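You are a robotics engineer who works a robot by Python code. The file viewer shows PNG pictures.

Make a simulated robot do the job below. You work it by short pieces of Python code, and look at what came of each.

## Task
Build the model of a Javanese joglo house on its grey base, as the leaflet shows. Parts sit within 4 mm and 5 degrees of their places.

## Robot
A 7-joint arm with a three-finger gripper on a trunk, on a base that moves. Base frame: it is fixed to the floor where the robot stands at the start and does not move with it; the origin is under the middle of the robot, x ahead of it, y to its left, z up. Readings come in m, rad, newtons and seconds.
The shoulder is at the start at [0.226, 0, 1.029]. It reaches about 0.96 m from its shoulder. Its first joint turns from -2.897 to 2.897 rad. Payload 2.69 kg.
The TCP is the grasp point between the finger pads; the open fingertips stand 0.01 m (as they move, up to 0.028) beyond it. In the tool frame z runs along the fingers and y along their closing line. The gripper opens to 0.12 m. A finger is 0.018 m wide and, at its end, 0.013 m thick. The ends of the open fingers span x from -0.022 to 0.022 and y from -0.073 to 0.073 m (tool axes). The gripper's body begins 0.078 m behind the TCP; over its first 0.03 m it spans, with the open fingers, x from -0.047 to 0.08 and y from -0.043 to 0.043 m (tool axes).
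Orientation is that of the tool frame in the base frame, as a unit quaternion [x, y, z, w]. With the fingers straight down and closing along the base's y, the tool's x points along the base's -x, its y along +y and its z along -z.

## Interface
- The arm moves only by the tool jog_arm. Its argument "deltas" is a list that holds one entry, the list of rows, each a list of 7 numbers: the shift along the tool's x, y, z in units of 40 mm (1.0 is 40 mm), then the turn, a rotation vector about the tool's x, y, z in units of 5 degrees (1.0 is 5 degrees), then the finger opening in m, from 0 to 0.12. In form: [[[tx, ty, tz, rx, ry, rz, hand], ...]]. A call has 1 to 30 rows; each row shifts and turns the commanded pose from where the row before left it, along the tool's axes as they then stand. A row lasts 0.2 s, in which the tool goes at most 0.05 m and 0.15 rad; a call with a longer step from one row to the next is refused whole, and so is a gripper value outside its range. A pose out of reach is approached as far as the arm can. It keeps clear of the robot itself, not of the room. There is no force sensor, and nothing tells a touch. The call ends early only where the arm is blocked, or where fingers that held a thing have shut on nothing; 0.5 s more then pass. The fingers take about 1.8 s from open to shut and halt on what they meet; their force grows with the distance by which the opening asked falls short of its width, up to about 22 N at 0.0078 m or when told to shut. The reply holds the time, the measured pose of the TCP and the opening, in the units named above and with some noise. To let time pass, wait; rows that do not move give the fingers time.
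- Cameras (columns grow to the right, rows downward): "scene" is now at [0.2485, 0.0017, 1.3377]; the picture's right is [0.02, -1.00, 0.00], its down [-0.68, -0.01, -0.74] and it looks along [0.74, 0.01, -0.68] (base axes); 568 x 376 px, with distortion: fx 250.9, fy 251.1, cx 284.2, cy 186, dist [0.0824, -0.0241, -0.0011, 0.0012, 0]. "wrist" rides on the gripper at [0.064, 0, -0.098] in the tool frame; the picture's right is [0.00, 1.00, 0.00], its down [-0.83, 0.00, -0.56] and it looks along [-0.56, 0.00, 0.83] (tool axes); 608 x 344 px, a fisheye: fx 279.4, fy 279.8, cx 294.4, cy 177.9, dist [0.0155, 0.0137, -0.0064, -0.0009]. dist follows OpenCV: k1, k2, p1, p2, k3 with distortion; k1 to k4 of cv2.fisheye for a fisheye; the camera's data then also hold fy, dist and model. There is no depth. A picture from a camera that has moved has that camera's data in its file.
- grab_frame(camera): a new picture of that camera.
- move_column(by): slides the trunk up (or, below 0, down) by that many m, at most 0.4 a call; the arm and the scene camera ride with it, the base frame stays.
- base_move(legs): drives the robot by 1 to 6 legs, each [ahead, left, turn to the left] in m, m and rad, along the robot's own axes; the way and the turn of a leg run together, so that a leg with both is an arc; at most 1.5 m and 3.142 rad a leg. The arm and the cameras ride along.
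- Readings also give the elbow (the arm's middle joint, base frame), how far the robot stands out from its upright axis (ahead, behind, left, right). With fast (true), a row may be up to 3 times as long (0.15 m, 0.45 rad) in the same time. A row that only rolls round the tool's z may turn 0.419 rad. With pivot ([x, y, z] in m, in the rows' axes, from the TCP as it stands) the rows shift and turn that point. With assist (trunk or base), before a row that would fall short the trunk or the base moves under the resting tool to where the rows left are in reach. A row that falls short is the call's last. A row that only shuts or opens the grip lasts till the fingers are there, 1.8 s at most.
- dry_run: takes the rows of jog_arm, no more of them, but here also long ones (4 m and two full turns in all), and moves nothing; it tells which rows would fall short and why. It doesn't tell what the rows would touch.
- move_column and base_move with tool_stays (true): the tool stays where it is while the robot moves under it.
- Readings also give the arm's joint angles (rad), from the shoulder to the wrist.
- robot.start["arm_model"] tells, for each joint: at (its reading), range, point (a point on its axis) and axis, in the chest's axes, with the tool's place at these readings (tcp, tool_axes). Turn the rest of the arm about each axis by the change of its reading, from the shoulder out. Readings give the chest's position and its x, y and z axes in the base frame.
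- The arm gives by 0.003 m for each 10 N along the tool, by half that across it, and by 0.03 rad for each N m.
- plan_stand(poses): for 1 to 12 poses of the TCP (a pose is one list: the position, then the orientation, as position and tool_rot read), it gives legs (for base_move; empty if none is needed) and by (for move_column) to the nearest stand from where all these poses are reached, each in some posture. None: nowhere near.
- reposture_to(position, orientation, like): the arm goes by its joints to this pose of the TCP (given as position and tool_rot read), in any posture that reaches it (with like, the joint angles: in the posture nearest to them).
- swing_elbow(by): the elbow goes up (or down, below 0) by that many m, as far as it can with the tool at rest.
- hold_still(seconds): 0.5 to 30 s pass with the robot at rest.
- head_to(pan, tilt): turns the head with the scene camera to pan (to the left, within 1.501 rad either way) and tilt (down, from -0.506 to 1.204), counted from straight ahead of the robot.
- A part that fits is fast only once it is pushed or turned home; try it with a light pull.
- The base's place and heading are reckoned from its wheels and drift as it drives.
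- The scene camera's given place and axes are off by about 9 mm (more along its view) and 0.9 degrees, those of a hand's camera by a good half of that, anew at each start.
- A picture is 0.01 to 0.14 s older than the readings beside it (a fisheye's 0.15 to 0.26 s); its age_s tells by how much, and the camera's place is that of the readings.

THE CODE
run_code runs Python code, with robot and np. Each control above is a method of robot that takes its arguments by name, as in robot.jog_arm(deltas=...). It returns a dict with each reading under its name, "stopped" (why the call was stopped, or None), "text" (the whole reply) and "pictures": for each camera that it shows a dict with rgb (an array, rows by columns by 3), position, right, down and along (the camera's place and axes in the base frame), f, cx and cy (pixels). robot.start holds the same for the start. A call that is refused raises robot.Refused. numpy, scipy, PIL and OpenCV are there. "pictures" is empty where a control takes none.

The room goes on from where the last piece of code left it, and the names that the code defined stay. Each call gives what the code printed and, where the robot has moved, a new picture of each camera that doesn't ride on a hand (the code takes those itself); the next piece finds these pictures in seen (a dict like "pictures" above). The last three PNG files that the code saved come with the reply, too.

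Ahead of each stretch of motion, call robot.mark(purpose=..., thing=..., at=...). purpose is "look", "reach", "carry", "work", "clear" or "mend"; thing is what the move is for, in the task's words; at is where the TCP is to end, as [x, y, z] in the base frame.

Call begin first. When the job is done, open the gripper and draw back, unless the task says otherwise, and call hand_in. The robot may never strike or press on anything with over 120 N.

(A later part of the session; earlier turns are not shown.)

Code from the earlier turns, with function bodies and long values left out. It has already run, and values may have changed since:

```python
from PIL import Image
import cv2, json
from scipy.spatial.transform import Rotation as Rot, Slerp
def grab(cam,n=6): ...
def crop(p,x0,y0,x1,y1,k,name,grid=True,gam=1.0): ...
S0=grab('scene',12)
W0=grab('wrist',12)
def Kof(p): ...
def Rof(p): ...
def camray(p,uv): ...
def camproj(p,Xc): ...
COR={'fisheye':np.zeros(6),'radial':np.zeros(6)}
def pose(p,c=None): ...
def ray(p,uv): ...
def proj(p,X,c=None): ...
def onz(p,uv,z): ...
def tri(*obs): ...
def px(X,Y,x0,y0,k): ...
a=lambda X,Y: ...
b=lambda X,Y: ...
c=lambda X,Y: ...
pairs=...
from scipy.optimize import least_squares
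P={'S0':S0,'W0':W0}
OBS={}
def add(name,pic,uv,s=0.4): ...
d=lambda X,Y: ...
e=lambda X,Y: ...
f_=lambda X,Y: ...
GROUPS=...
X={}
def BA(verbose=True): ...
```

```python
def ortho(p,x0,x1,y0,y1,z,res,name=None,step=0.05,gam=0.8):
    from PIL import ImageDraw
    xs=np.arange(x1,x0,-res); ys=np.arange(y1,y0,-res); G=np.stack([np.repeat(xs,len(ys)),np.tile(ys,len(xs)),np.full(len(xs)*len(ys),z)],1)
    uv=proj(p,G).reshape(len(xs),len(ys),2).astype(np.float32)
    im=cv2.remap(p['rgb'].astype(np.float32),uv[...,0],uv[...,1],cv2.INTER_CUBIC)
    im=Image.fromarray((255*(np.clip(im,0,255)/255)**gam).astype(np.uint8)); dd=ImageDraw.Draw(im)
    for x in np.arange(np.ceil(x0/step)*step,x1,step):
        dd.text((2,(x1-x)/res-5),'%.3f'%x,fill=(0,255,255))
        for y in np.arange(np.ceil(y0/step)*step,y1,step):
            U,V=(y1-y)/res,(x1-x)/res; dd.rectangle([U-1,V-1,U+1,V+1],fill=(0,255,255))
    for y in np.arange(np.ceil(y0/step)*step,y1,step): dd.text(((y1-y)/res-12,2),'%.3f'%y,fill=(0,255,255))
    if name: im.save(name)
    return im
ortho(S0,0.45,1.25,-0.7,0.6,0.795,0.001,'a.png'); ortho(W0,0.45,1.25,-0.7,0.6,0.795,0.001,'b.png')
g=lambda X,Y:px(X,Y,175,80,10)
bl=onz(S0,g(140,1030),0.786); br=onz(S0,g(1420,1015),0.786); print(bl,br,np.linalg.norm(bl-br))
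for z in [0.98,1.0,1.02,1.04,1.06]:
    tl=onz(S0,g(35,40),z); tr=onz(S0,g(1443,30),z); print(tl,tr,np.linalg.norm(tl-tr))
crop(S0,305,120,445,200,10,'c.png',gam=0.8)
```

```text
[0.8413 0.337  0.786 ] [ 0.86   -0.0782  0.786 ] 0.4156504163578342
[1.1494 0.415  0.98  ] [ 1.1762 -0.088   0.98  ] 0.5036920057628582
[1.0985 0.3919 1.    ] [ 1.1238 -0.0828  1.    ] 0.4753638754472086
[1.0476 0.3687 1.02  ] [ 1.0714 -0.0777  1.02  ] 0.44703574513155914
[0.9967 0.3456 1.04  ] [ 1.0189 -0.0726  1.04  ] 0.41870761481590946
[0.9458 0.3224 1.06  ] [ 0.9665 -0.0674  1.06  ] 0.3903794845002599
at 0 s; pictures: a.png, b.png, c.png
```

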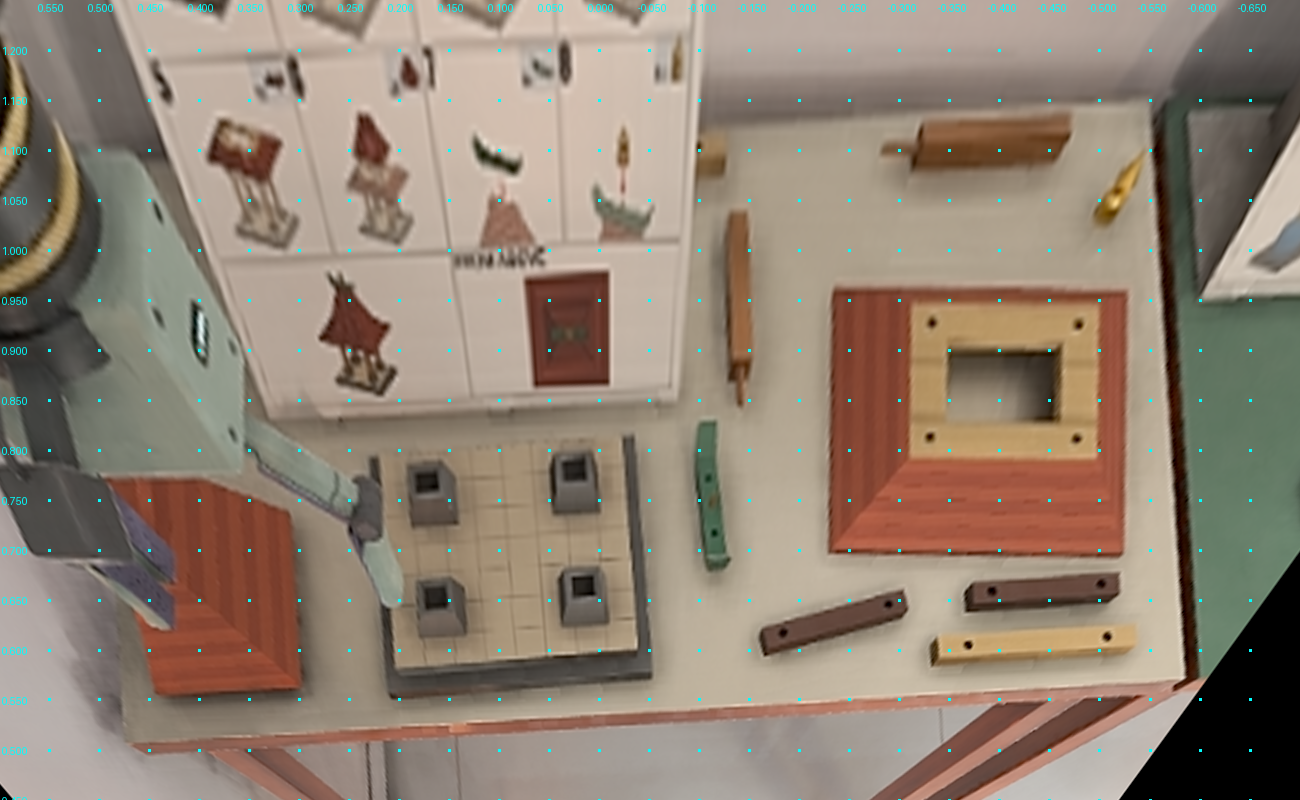

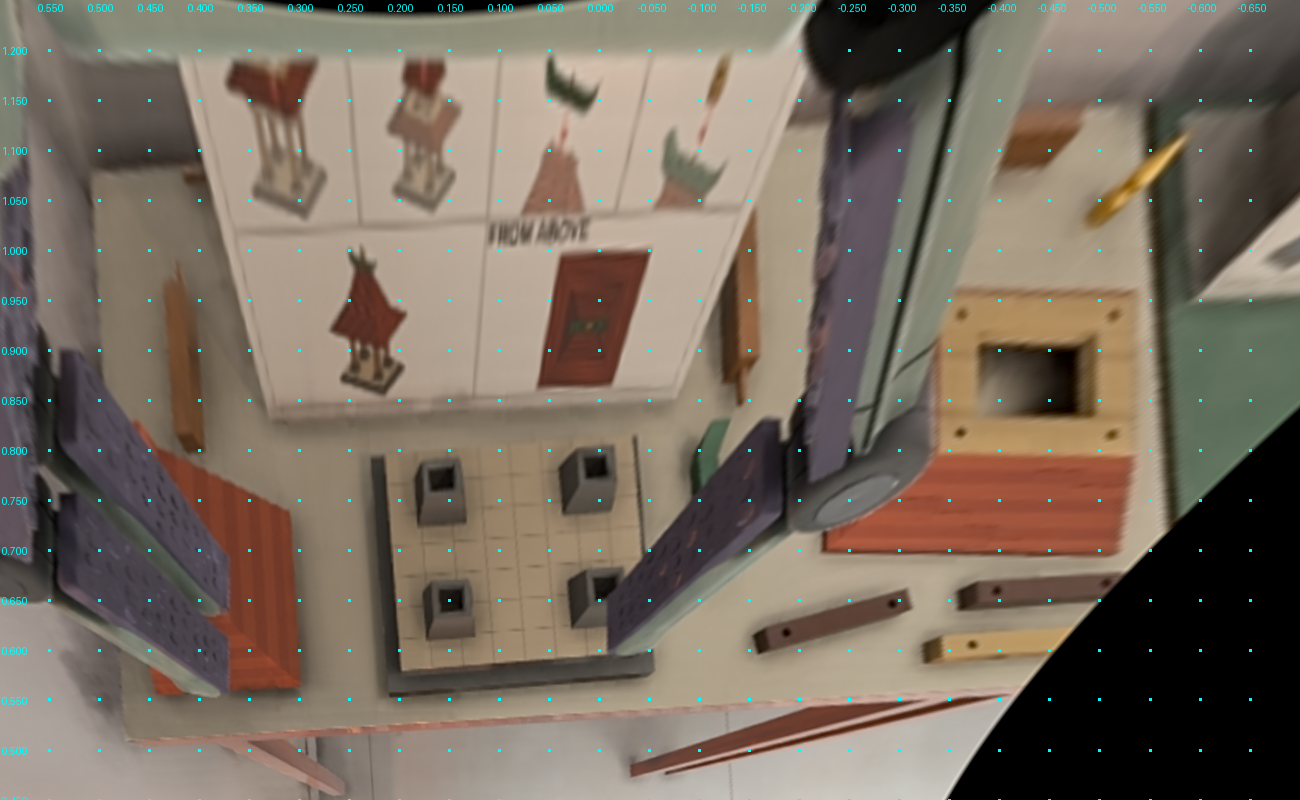

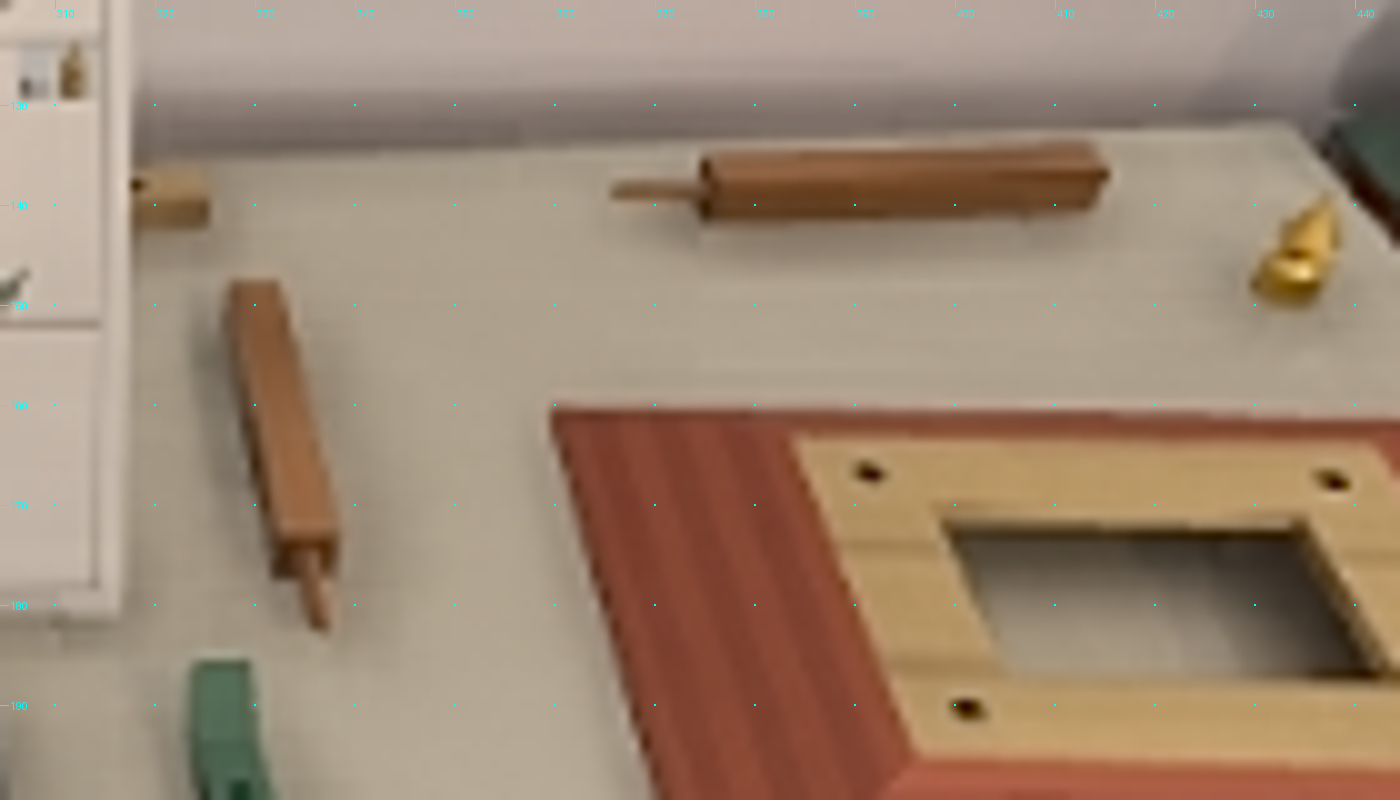

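```python
print('skirting',onz(S0,[(512/3,1125/3),(583/3,850/3),(638/3,1125/3),(682/3,845/3)],0))
print(onz(W0,[(750/2,5),(746/2,185/2),(659/2,5),(662/2,185/2)],0))
print('legs',onz(S0,[(575/3,1078/3),(1235/3,1060/3)],0), onz(W0,[(708/2,95/2),(265/2,145/2)],0))
AM=robot.start['arm_model']
q0=np.array(AM['at']); AX=np.array(AM['axis']); AX/=np.linalg.norm(AX,axis=1)[:,None]; PT=np.array(AM['point']); RNG=np.array(AM['range'])
def rodr(a,t):
    K=np.array([[0,-a[2],a[1]],[a[2],0,-a[0]],[-a[1],a[0],0]]); return np.eye(3)+np.sin(t)*K+(1-np.cos(t))*K@K
def fk(q):
    R=np.eye(3);t=np.zeros(3);pts=[];axs=[]
    for i in range(7):
        pts.append(R@PT[i]+t);axs.append(R@AX[i]); Ri=rodr(AX[i],q[i]-q0[i]); t=t+R@(PT[i]-Ri@PT[i]); R=R@Ri
    return R@np.array(AM['tcp'])+t,R@np.array(AM['tool_axes']).T,np.array(pts),np.array(axs)
for v in fk(np.zeros(7)): print(v)
crop(S0,0,0,240,240,5,'a.png',gam=0.8)
print(proj(S0,PT[4:]+[0.1253,0,1.0289]))
import time
```

```text
skirting [[0.4921 0.5008 0.    ]
 [0.8844 0.524  0.    ]
 [0.4947 0.3239 0.    ]
 [0.8967 0.3467 0.    ]]
[[0.3744 0.4961 0.    ]
 [0.7405 0.5194 0.    ]
 [0.3883 0.3183 0.    ]
 [0.7482 0.3384 0.    ]]
legs [[ 0.5469  0.4299  0.    ]
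 [ 0.6047 -0.54    0.    ]] [[ 0.5537  0.4222  0.    ]
 [ 0.6155 -0.5342  0.    ]]
[ 0.1     0.0001 -0.9554]
[[-1.     -0.0001 -0.0001]
 [-0.0001  1.      0.    ]
 [ 0.0001  0.     -1.    ]]
[[ 0.1     0.      0.1   ]
 [ 0.1     0.      0.    ]
 [ 0.1     0.     -0.108 ]
 [ 0.1354 -0.     -0.36  ]
 [ 0.1001  0.     -0.4752]
 [ 0.1     0.     -0.72  ]
 [ 0.1     0.     -0.79  ]]
[[ 0.      0.     -1.    ]
 [-0.0001 -1.      0.    ]
 [-0.0001 -0.     -1.    ]
 [-0.0001 -1.     -0.    ]
 [-0.0002  0.     -1.    ]
 [-0.     -1.      0.    ]
 [-0.0001  0.     -1.    ]]
[[-165.2392  291.6873]
 [  77.1331   46.3424]
 [ 117.5071  122.5964]]
at 0 s; pictures: a.png
```

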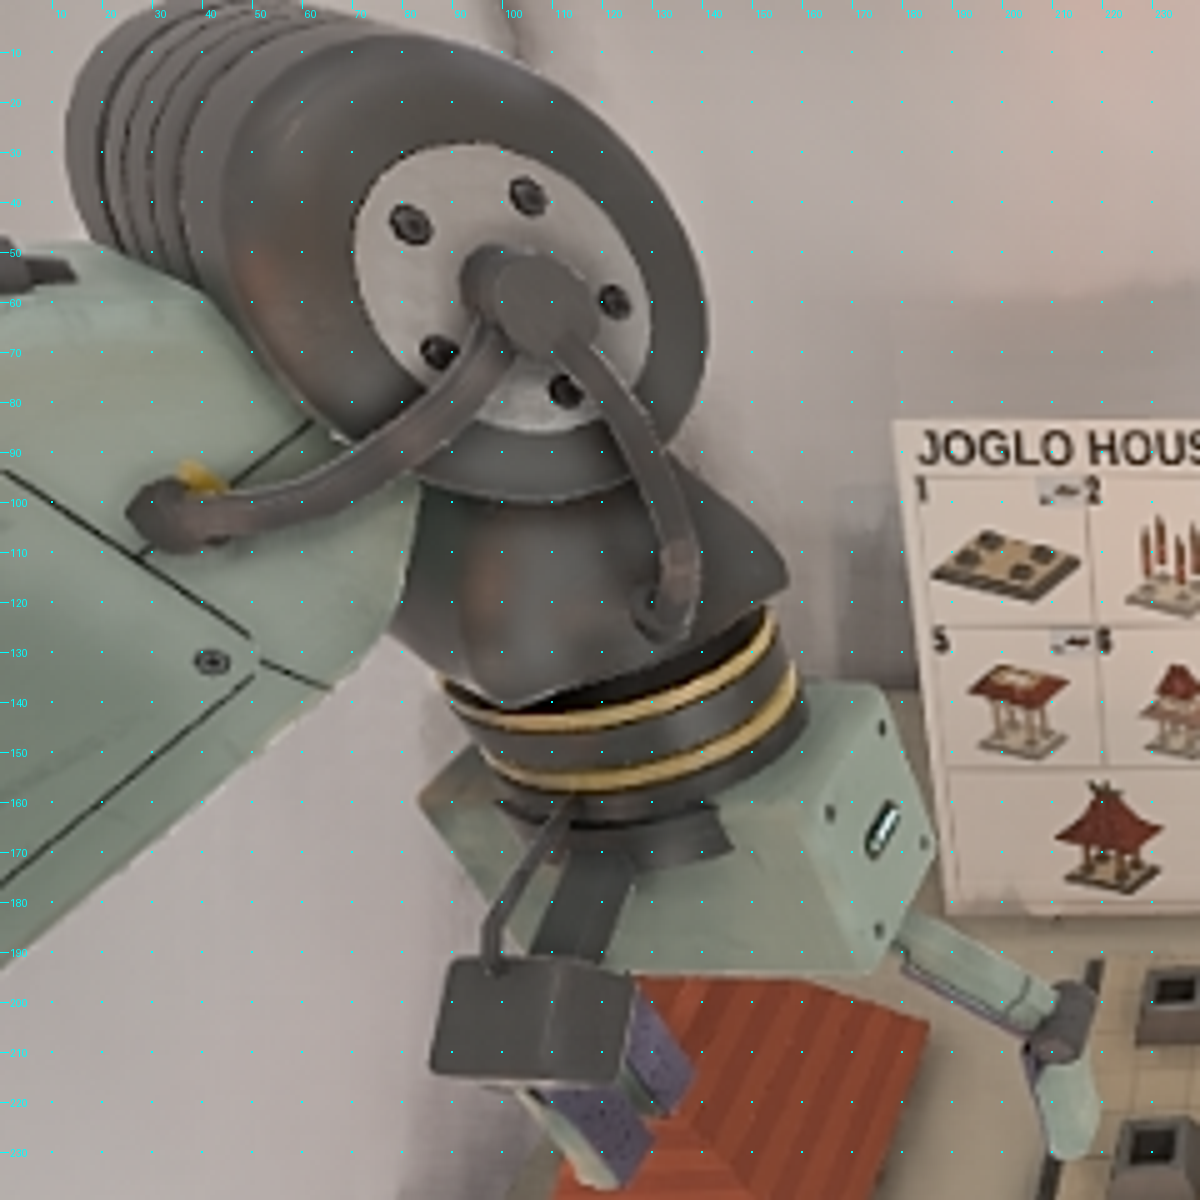

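```python
for i in range(3):
    r=robot.grab_frame(camera='wrist'); p=r['pictures']['wrist']; print(r['text'],p['position'],p['right'],p['along'])
def tool(z,x):
    z=np.array(z,float);z/=np.linalg.norm(z);x=np.array(x,float);x-=z*(x@z);x/=np.linalg.norm(x);return np.stack([x,np.cross(z,x),z],1)
Rz=lambda t:rodr([0,0,1],t); Ry=lambda t:rodr([0,1,0],t); Rx=lambda t:rodr([1,0,0],t); D=np.radians
DOWN=np.diag([-1.,1,-1])
ST={'r':robot.start,'p':np.array(robot.start['position']),'R':DOWN.copy(),'g':0.12}
def rows_of(poses,p0=None,R0=None):
    p=ST['p'] if p0 is None else p0;R=ST['R'] if R0 is None else R0;out=[]
    for (p1,R1,g1) in poses:
        out.append([float(v) for v in np.r_[R.T@(p1-p)/0.04,Rot.from_matrix(R.T@R1).as_rotvec()/D(5),g1]]);p,R=p1,R1
    return out
r=robot.dry_run(deltas=[rows_of([(np.array([0.9,-0.14,0.9]),Ry(D(-35))@DOWN,0.06)])]); print(r)
r=robot.dry_run(deltas=[rows_of([(np.array([0.9,-0.14,0.9]),Ry(D(-25))@Rz(D(179))@DOWN,0.06)])]); print(r)
r=robot.dry_run(deltas=[rows_of([(np.array([0.9,-0.14,0.9]),Ry(D(-25))@Rz(D(-179))@DOWN,0.06)])]); print(r)
h=lambda X,Y:px(X,Y,305,120,10)
print(onz(S0,[h(231,281),h(279,280),h(279,540),h(338,537)],0.805),onz(S0,h(272,578),0.785),onz(S0,h(322,626),0.795))
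print(onz(S0,[h(702,153),h(718,180),h(1093,143),h(1110,170)],0.805),onz(S0,h(706,222),0.785),onz(S0,h(612,190),0.795))
```

```text
taken [0.4164 0.1867 1.1328] [-0.0049  1.      0.0004] [ 0.5559  0.0031 -0.8313]
taken [0.4164 0.1867 1.1328] [-0.0049  1.      0.0004] [ 0.5559  0.0031 -0.8313]
taken [0.4164 0.1867 1.1328] [-0.0049  1.      0.0004] [ 0.5559  0.0031 -0.8313]
{'stopped': None, 'text': 'every row is in reach', 'every row is in reach': '', 'pictures': {}}
{'stopped': None, 'text': 'would fall short: row 1 (row 1: joint 2, 7 at its end (1 is at the shoulder); short by 0.163 m and 0.925 rad; another posture of the arm reaches the last pose; with assist the robot looks for a place from which the rows are in reach)', 'would fall short': 'row 1 (row 1: joint 2, 7 at its end (1 is at the shoulder); short by 0.163 m and 0.925 rad; another posture of the arm reaches the last pose; with assist the robot looks for a place from which the rows are in reach)', 'pictures': {}}
{'stopped': None, 'text': 'every row is in reach', 'every row is in reach': '', 'pictures': {}}
[[ 1.024  -0.1268  0.805 ]
 [ 1.0249 -0.1444  0.805 ]
 [ 0.8767 -0.1291  0.805 ]
 [ 0.8786 -0.1483  0.805 ]] [ 0.8809 -0.1297  0.785 ] [ 0.8463 -0.1407  0.795 ]
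[[ 1.1129 -0.3152  0.805 ]
 [ 1.0937 -0.3169  0.805 ]
 [ 1.1199 -0.4623  0.805 ]
 [ 1.1007 -0.4623  0.805 ]] [ 1.0957 -0.3178  0.785 ] [ 1.1024 -0.2813  0.795 ]
at 0 s; pictures: scene
```

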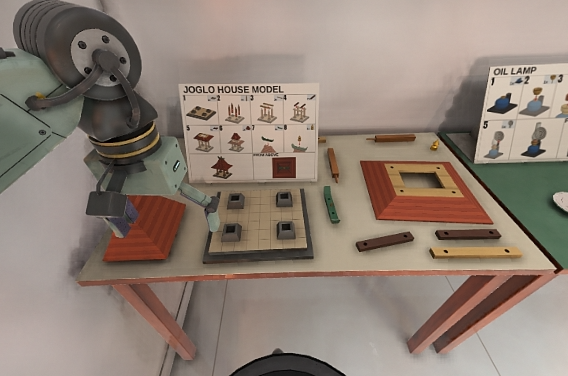

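```python
def slerp(R0,R1,t): return R0@Rot.from_rotvec(t*Rot.from_matrix(R0.T@R1).as_rotvec()).as_matrix()
def lerp(A,B,t): return (A[0]+(B[0]-A[0])*t,slerp(A[1],B[1],t),A[2]+(B[2]-A[2])*t)
def ang(R0,R1): return np.linalg.norm(Rot.from_matrix(R0.T@R1).as_rotvec())
def path(wps,v=0.042,w=0.13,blend=0.45,start=None):
    W=[start or (ST['p'],ST['R'],ST['g'])]
    for p,R,g_ in wps: W.append((np.array(p,float),W[-1][1] if R is None else R,W[-1][2] if g_ is None else g_))
    pts=[W[0]];cur=W[0]
    for i in range(1,len(W)):
        if i<len(W)-1:
            A=lerp(W[i-1],W[i],1-blend);B=lerp(W[i],W[i+1],blend)
            pts+=[lerp(cur,A,t) for t in np.linspace(0,1,8)[1:]]
            pts+=[lerp(lerp(A,W[i],t),lerp(W[i],B,t),t) for t in np.linspace(0,1,16)[1:]];cur=B
        else: pts+=[lerp(cur,W[i],t) for t in np.linspace(0,1,8)[1:]]
    s=np.r_[0,np.cumsum([max(np.linalg.norm(B[0]-A[0])/v,ang(A[1],B[1])/w,1e-6) for A,B in zip(pts,pts[1:])])]
    n=1
    while True:
        k=np.arange(n); sp=np.minimum(1,np.minimum(k+1,n-k)*0.36)
        if sp.sum()>=s[-1]: break
        n+=1
    out=[]
    for u in np.cumsum(sp)/sp.sum()*s[-1]:
        j=min(np.searchsorted(s,u),len(s)-1); out.append(lerp(pts[j-1],pts[j],min(1,(u-s[j-1])/(s[j]-s[j-1]))))
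    return out
LOG=[]
def upd(r,show=True):
    ST['r']=r; pm=np.array(r['position']);Rm=Rot.from_quat(r['tool_rot']).as_matrix(); ST['pm']=pm;ST['Rm']=Rm
    if show: print('t',r['time'],'stopped',r['stopped'],'pos',pm,'err mm',np.round((pm-ST['p'])*1e3,1),'deg',np.round(np.degrees(Rot.from_matrix(Rm@ST['R'].T).as_rotvec()),2),'grip',r['gripper_width'],'\n  q',r['joint angles'],'elbow',r['elbow'],'base',r['robot x, y, heading'],'chest',r['chest position'])
def run(poses,**kw):
    for i in range(0,len(poses),30):
        ch=poses[i:i+30]; r0=ST['r']; st=(ST['p'],ST['R'])
        r=robot.jog_arm(deltas=[rows_of(ch)],**kw); ST['p'],ST['R'],ST['g']=ch[-1]; upd(r); LOG.append((r0,st,ch,r))
        if r['stopped'] or 'short' in r['text']: print(r['text']); break
    return r
def go(wps,**kw): return run(path(wps,**kw))
def snap(name,cam='wrist',n=5,save=None,k=2):
    p=grab(cam,n); p['r']=ST['r']; p['cmd']=(ST['p'].copy(),ST['R'].copy()); P[name]=p
    if save: crop(p,0,0,p['rgb'].shape[1],p['rgb'].shape[0],k,save,gam=0.8)
    return p
S0['r']=W0['r']=robot.start; S0['cmd']=W0['cmd']=(ST['p'].copy(),ST['R'].copy())
robot.mark(purpose='reach',thing='post right of the leaflet',at=[0.915,-0.137,0.82])
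r=go([((0.60,0.05,0.975),Ry(D(-4))@DOWN,0.08)]); print(r['text'],r['pictures'].keys())
snap('W1',save='a.png'); snap('S1','scene',save='b.png',k=3)
```

```text
t 1.9 stopped None pos [0.6013 0.0495 0.9749] err mm [ 1.3 -0.5 -0.1] deg [-0.11 -0.13 -0.  ] grip 0.08 
  q [-1.307, 1.895, 1.208, 2.15, -1.986, -1.634, -0.927] elbow [0.3449, 0.315, 1.1569] base [0.0016, 0.0024, -0.001] chest [0.1253, 0.0003, 1.0287]
time: 1.9
position: [0.6013, 0.0495, 0.9749]
tool_rot: [0.0, 0.999, -0.001, 0.036]
gripper_width: 0.08
joint angles: [-1.307, 1.895, 1.208, 2.15, -1.986, -1.634, -0.927]
elbow: [0.3449, 0.315, 1.1569]
joints allow a turn about the tool's z of: [4.014, -0.698]
trunk travel left (down, up): [-0.606, 0.007]
robot x, y, heading: [0.0016, 0.0024, -0.001]
stands out: [0.641, 0.306, 0.39, 0.306]
chest position: [0.1253, 0.0003, 1.0287]
chest axes: [[1.0, 0.0, 0.0], [0.0, 1.0, -0.0001], [0.0, 0.0001, 1.0]]
head pan, tilt: [0.017, 0.745] dict_keys([])
at 2 s; pictures: scene, a.png, b.png
```

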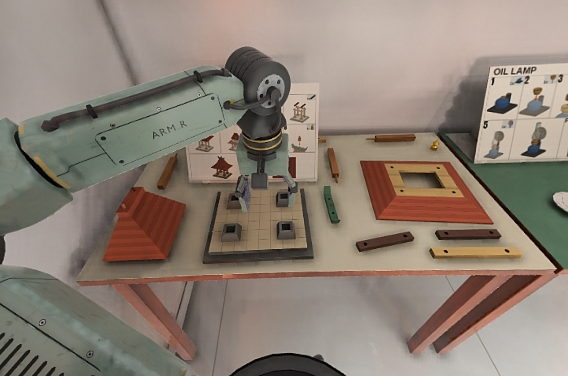

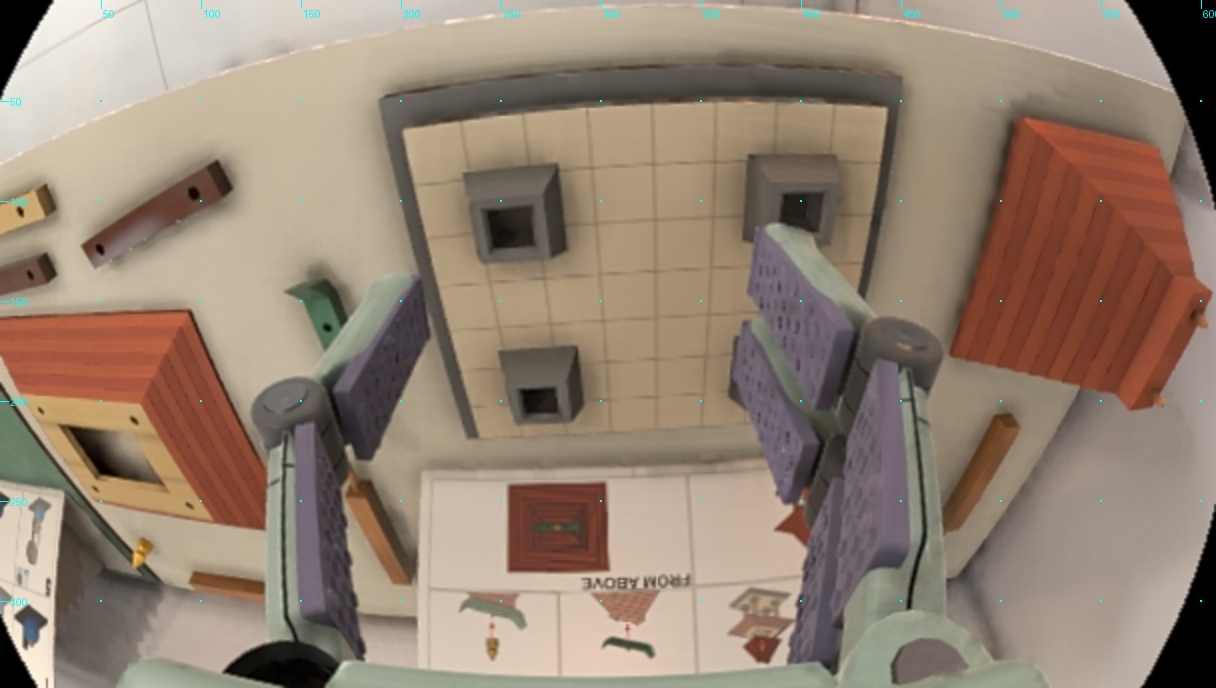

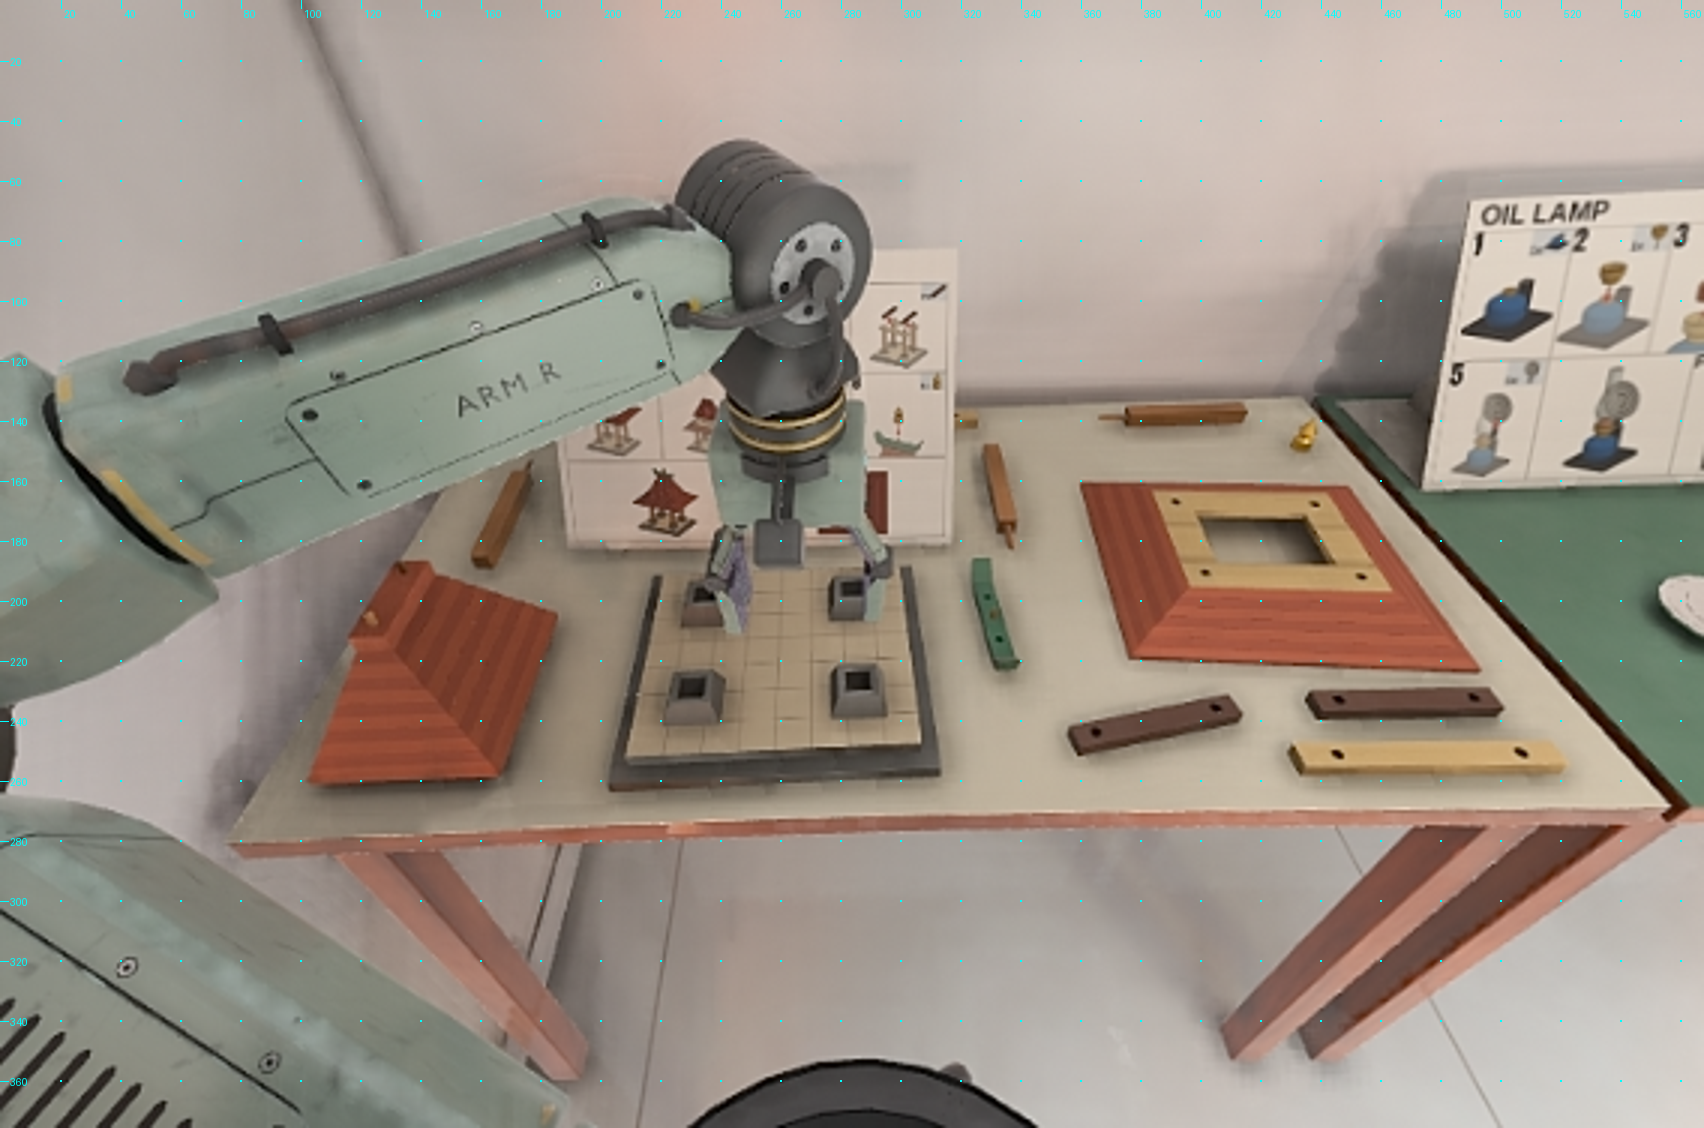

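```python
r=go([((0.78,-0.115,0.925),Ry(D(-16))@DOWN,0.055)])
snap('W2',save='a.png'); snap('S2','scene',save='b.png',k=3)
```

```text
t 4.0 stopped None pos [ 0.7806 -0.1159  0.9257] err mm [ 0.6 -0.9  0.7] deg [-0.02  0.13  0.11] grip 0.0559 
  q [-0.672, 1.878, 1.513, 1.738, -1.641, -1.447, -1.094] elbow [0.5141, 0.1852, 1.1399] base [0.0016, 0.0024, -0.001] chest [0.1253, 0.0003, 1.0287]
at 4 s; pictures: scene, a.png, b.png
```

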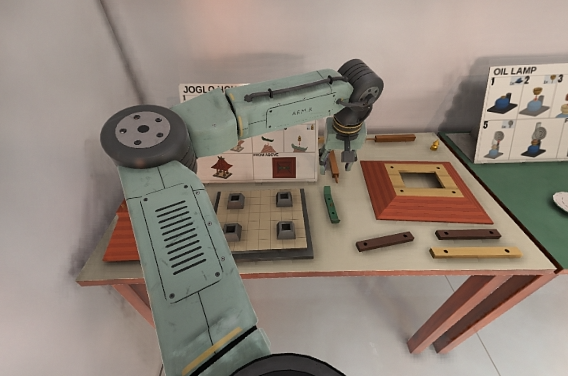

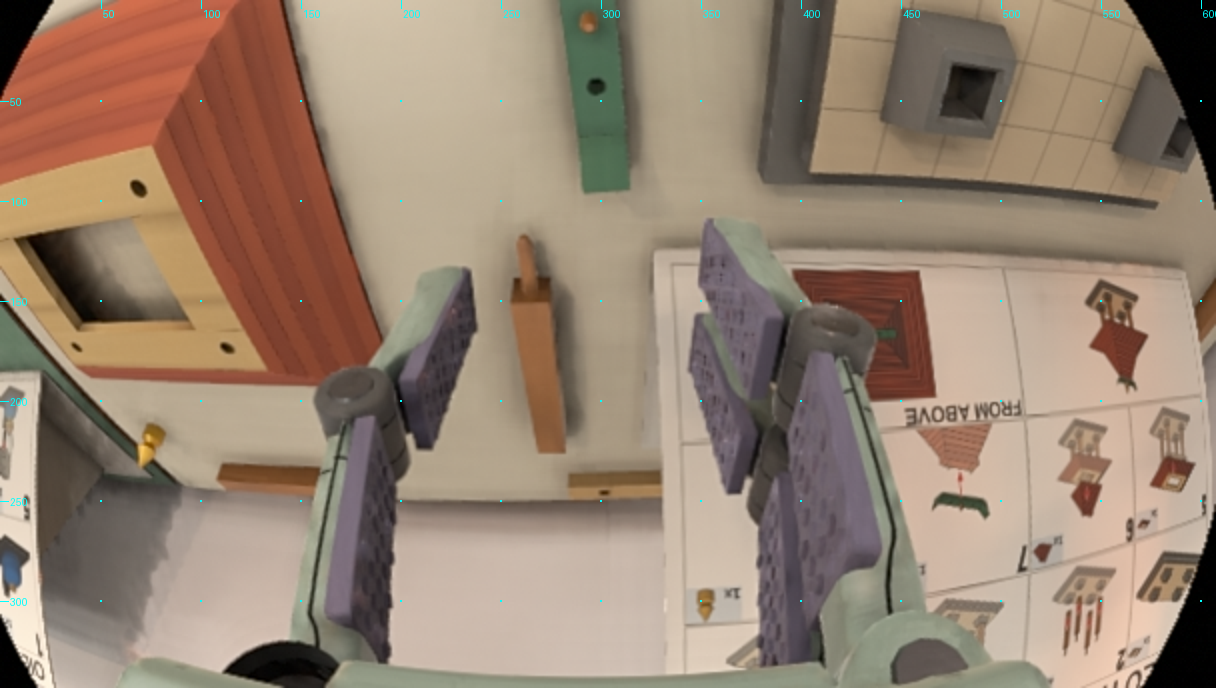

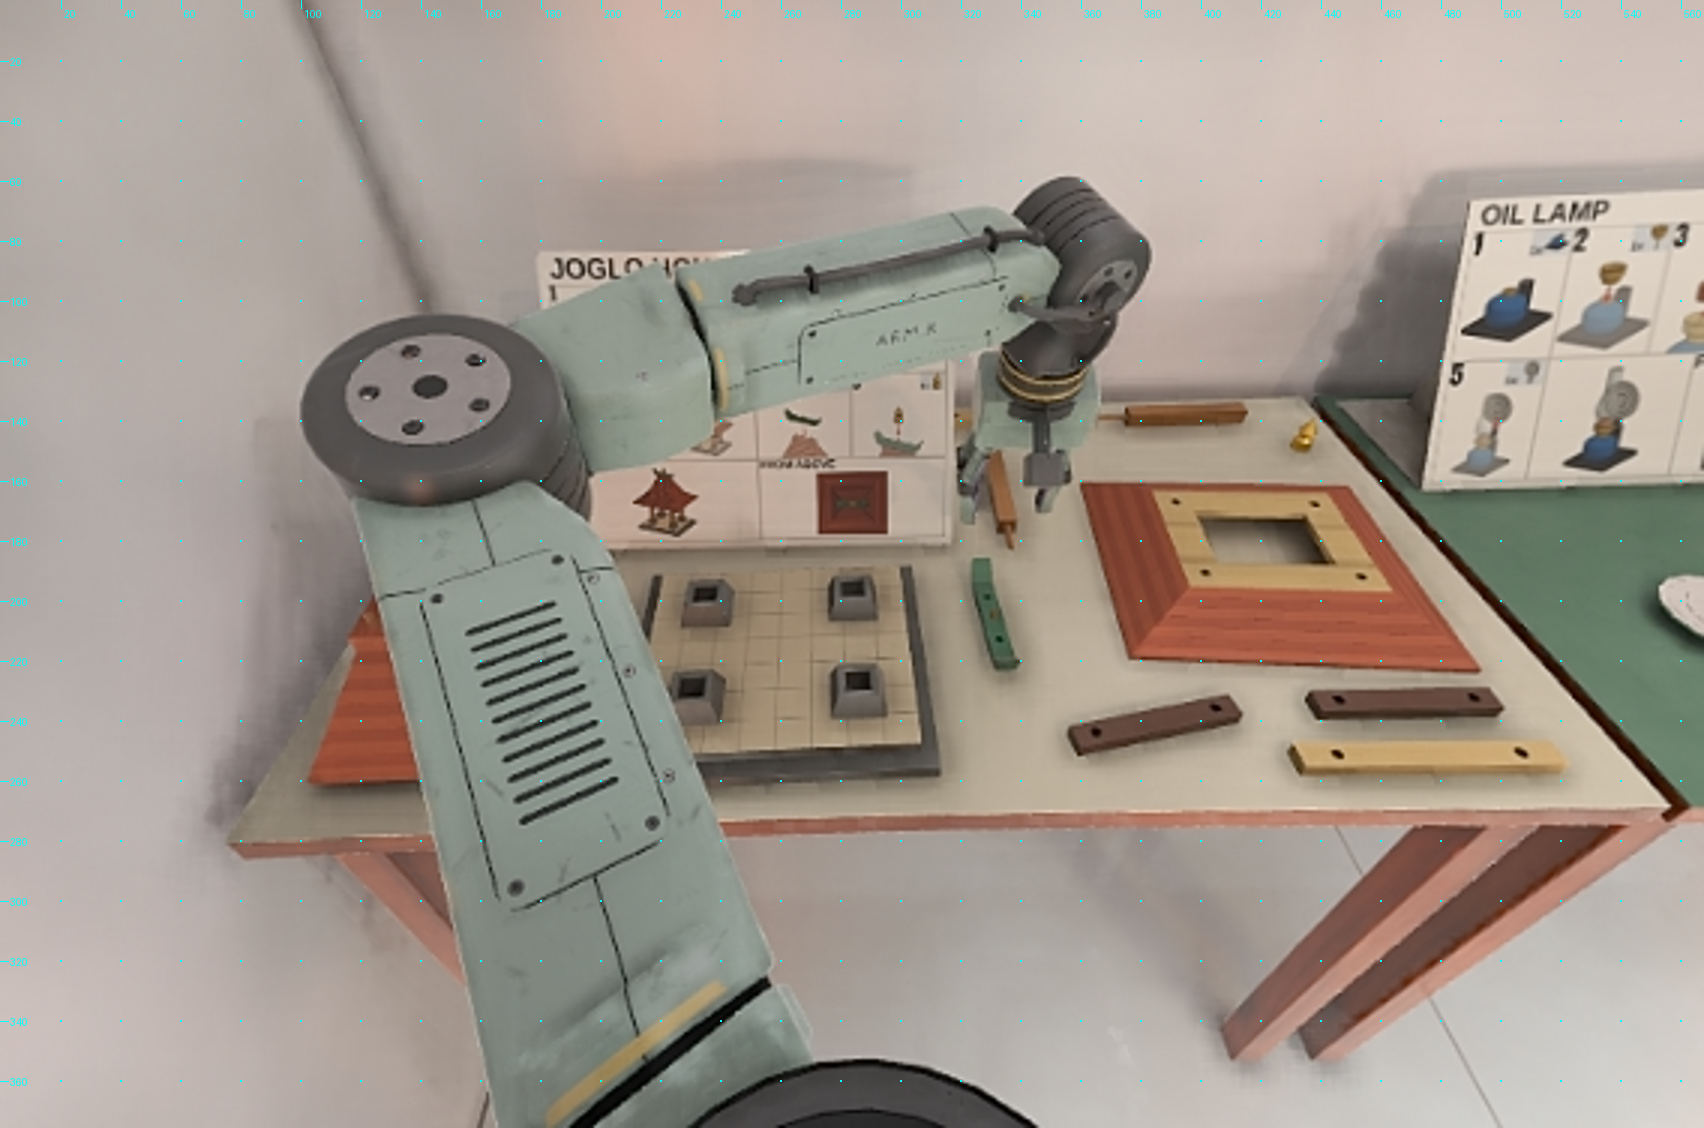

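```python
def tiles(items,name,hw=12,k=12,cols=5,gam=0.7):
    from PIL import ImageDraw
    S=2*hw*k; rows=(len(items)+cols-1)//cols; im=Image.new('RGB',(cols*S,rows*S)); dd=ImageDraw.Draw(im); T=[]
    for i,(lab,pic,uv) in enumerate(items):
        a_=np.pad(P[pic]['rgb'],((60,60),(60,60),(0,0))); x0=int(round(uv[0]))-hw;y0=int(round(uv[1]))-hw
        t=(255*(np.clip(a_[y0+60:y0+60+2*hw,x0+60:x0+60+2*hw],0,255)/255)**gam).astype(np.uint8)
        ox,oy=(i%cols)*S,(i//cols)*S; im.paste(Image.fromarray(t).resize((S,S),Image.BICUBIC),(ox,oy))
        U,V=ox+(uv[0]-x0+.5)*k,oy+(uv[1]-y0+.5)*k; dd.ellipse([U-2,V-2,U+2,V+2],outline=(0,255,255)); dd.text((ox+3,oy+3),lab+' '+pic,fill=(0,255,255)); dd.rectangle([ox,oy,ox+S,oy+S],outline=(0,0,0))
        T.append((lab,pic,x0,y0,ox,oy,k,S))
    im.save(name); return T
def blob(p,uv,r=5,it=3):
    G=p['rgb'].mean(2); uv=np.array(uv,float)
    for _ in range(it):
        yy,xx=np.mgrid[max(0,int(uv[1])-r-2):int(uv[1])+r+3,max(0,int(uv[0])-r-2):int(uv[0])+r+3]; dd=np.hypot(xx-uv[0],yy-uv[1]); v=G[yy,xx]
        bg=np.median(v[(dd>r-1)&(dd<=r+.5)]); lo=v[dd<=r].min(); w_=np.clip((bg-v)/(bg-lo)-0.3,0,0.55)*(dd<=r); uv=np.array([(w_*xx).sum(),(w_*yy).sum()])/w_.sum()
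    return uv
for n,pic,uv,r_ in [('d1a','W1',(193,193),5),('d1b','W1',(99,249),4),('d2a','W1',(30,275),4),('y1a','W1',(20,212),4),('rNL','W1',(134,421),4),('rNR','W1',(41,411),3),('rFL','W1',(190,506),3),('rFR','W1',(96,489),3),('gN','W1',(327,328),5),
  ('rNL','W2',(138,188),7),('rFL','W2',(227,348),6),('rFR','W2',(76,347),4),('gF','W2',(596,87),8),('y2a','W2',(604,492),4)]:
    add(n,pic,blob(P[pic],px(*uv,0,0,2),r_),0.3)
add('gN','S0',blob(S0,a(1243,342),2));add('gF','S0',blob(S0,a(1206,215),2))
crop(P['W1'],180,20,470,230,5,'a.png',gam=0.7)
crop(P['W2'],370,0,608,120,6,'b.png',gam=0.7)
crop(P['W2'],220,70,360,260,6,'c.png',gam=0.8)
```

```text
at 4 s; pictures: a.png, b.png, c.png
```

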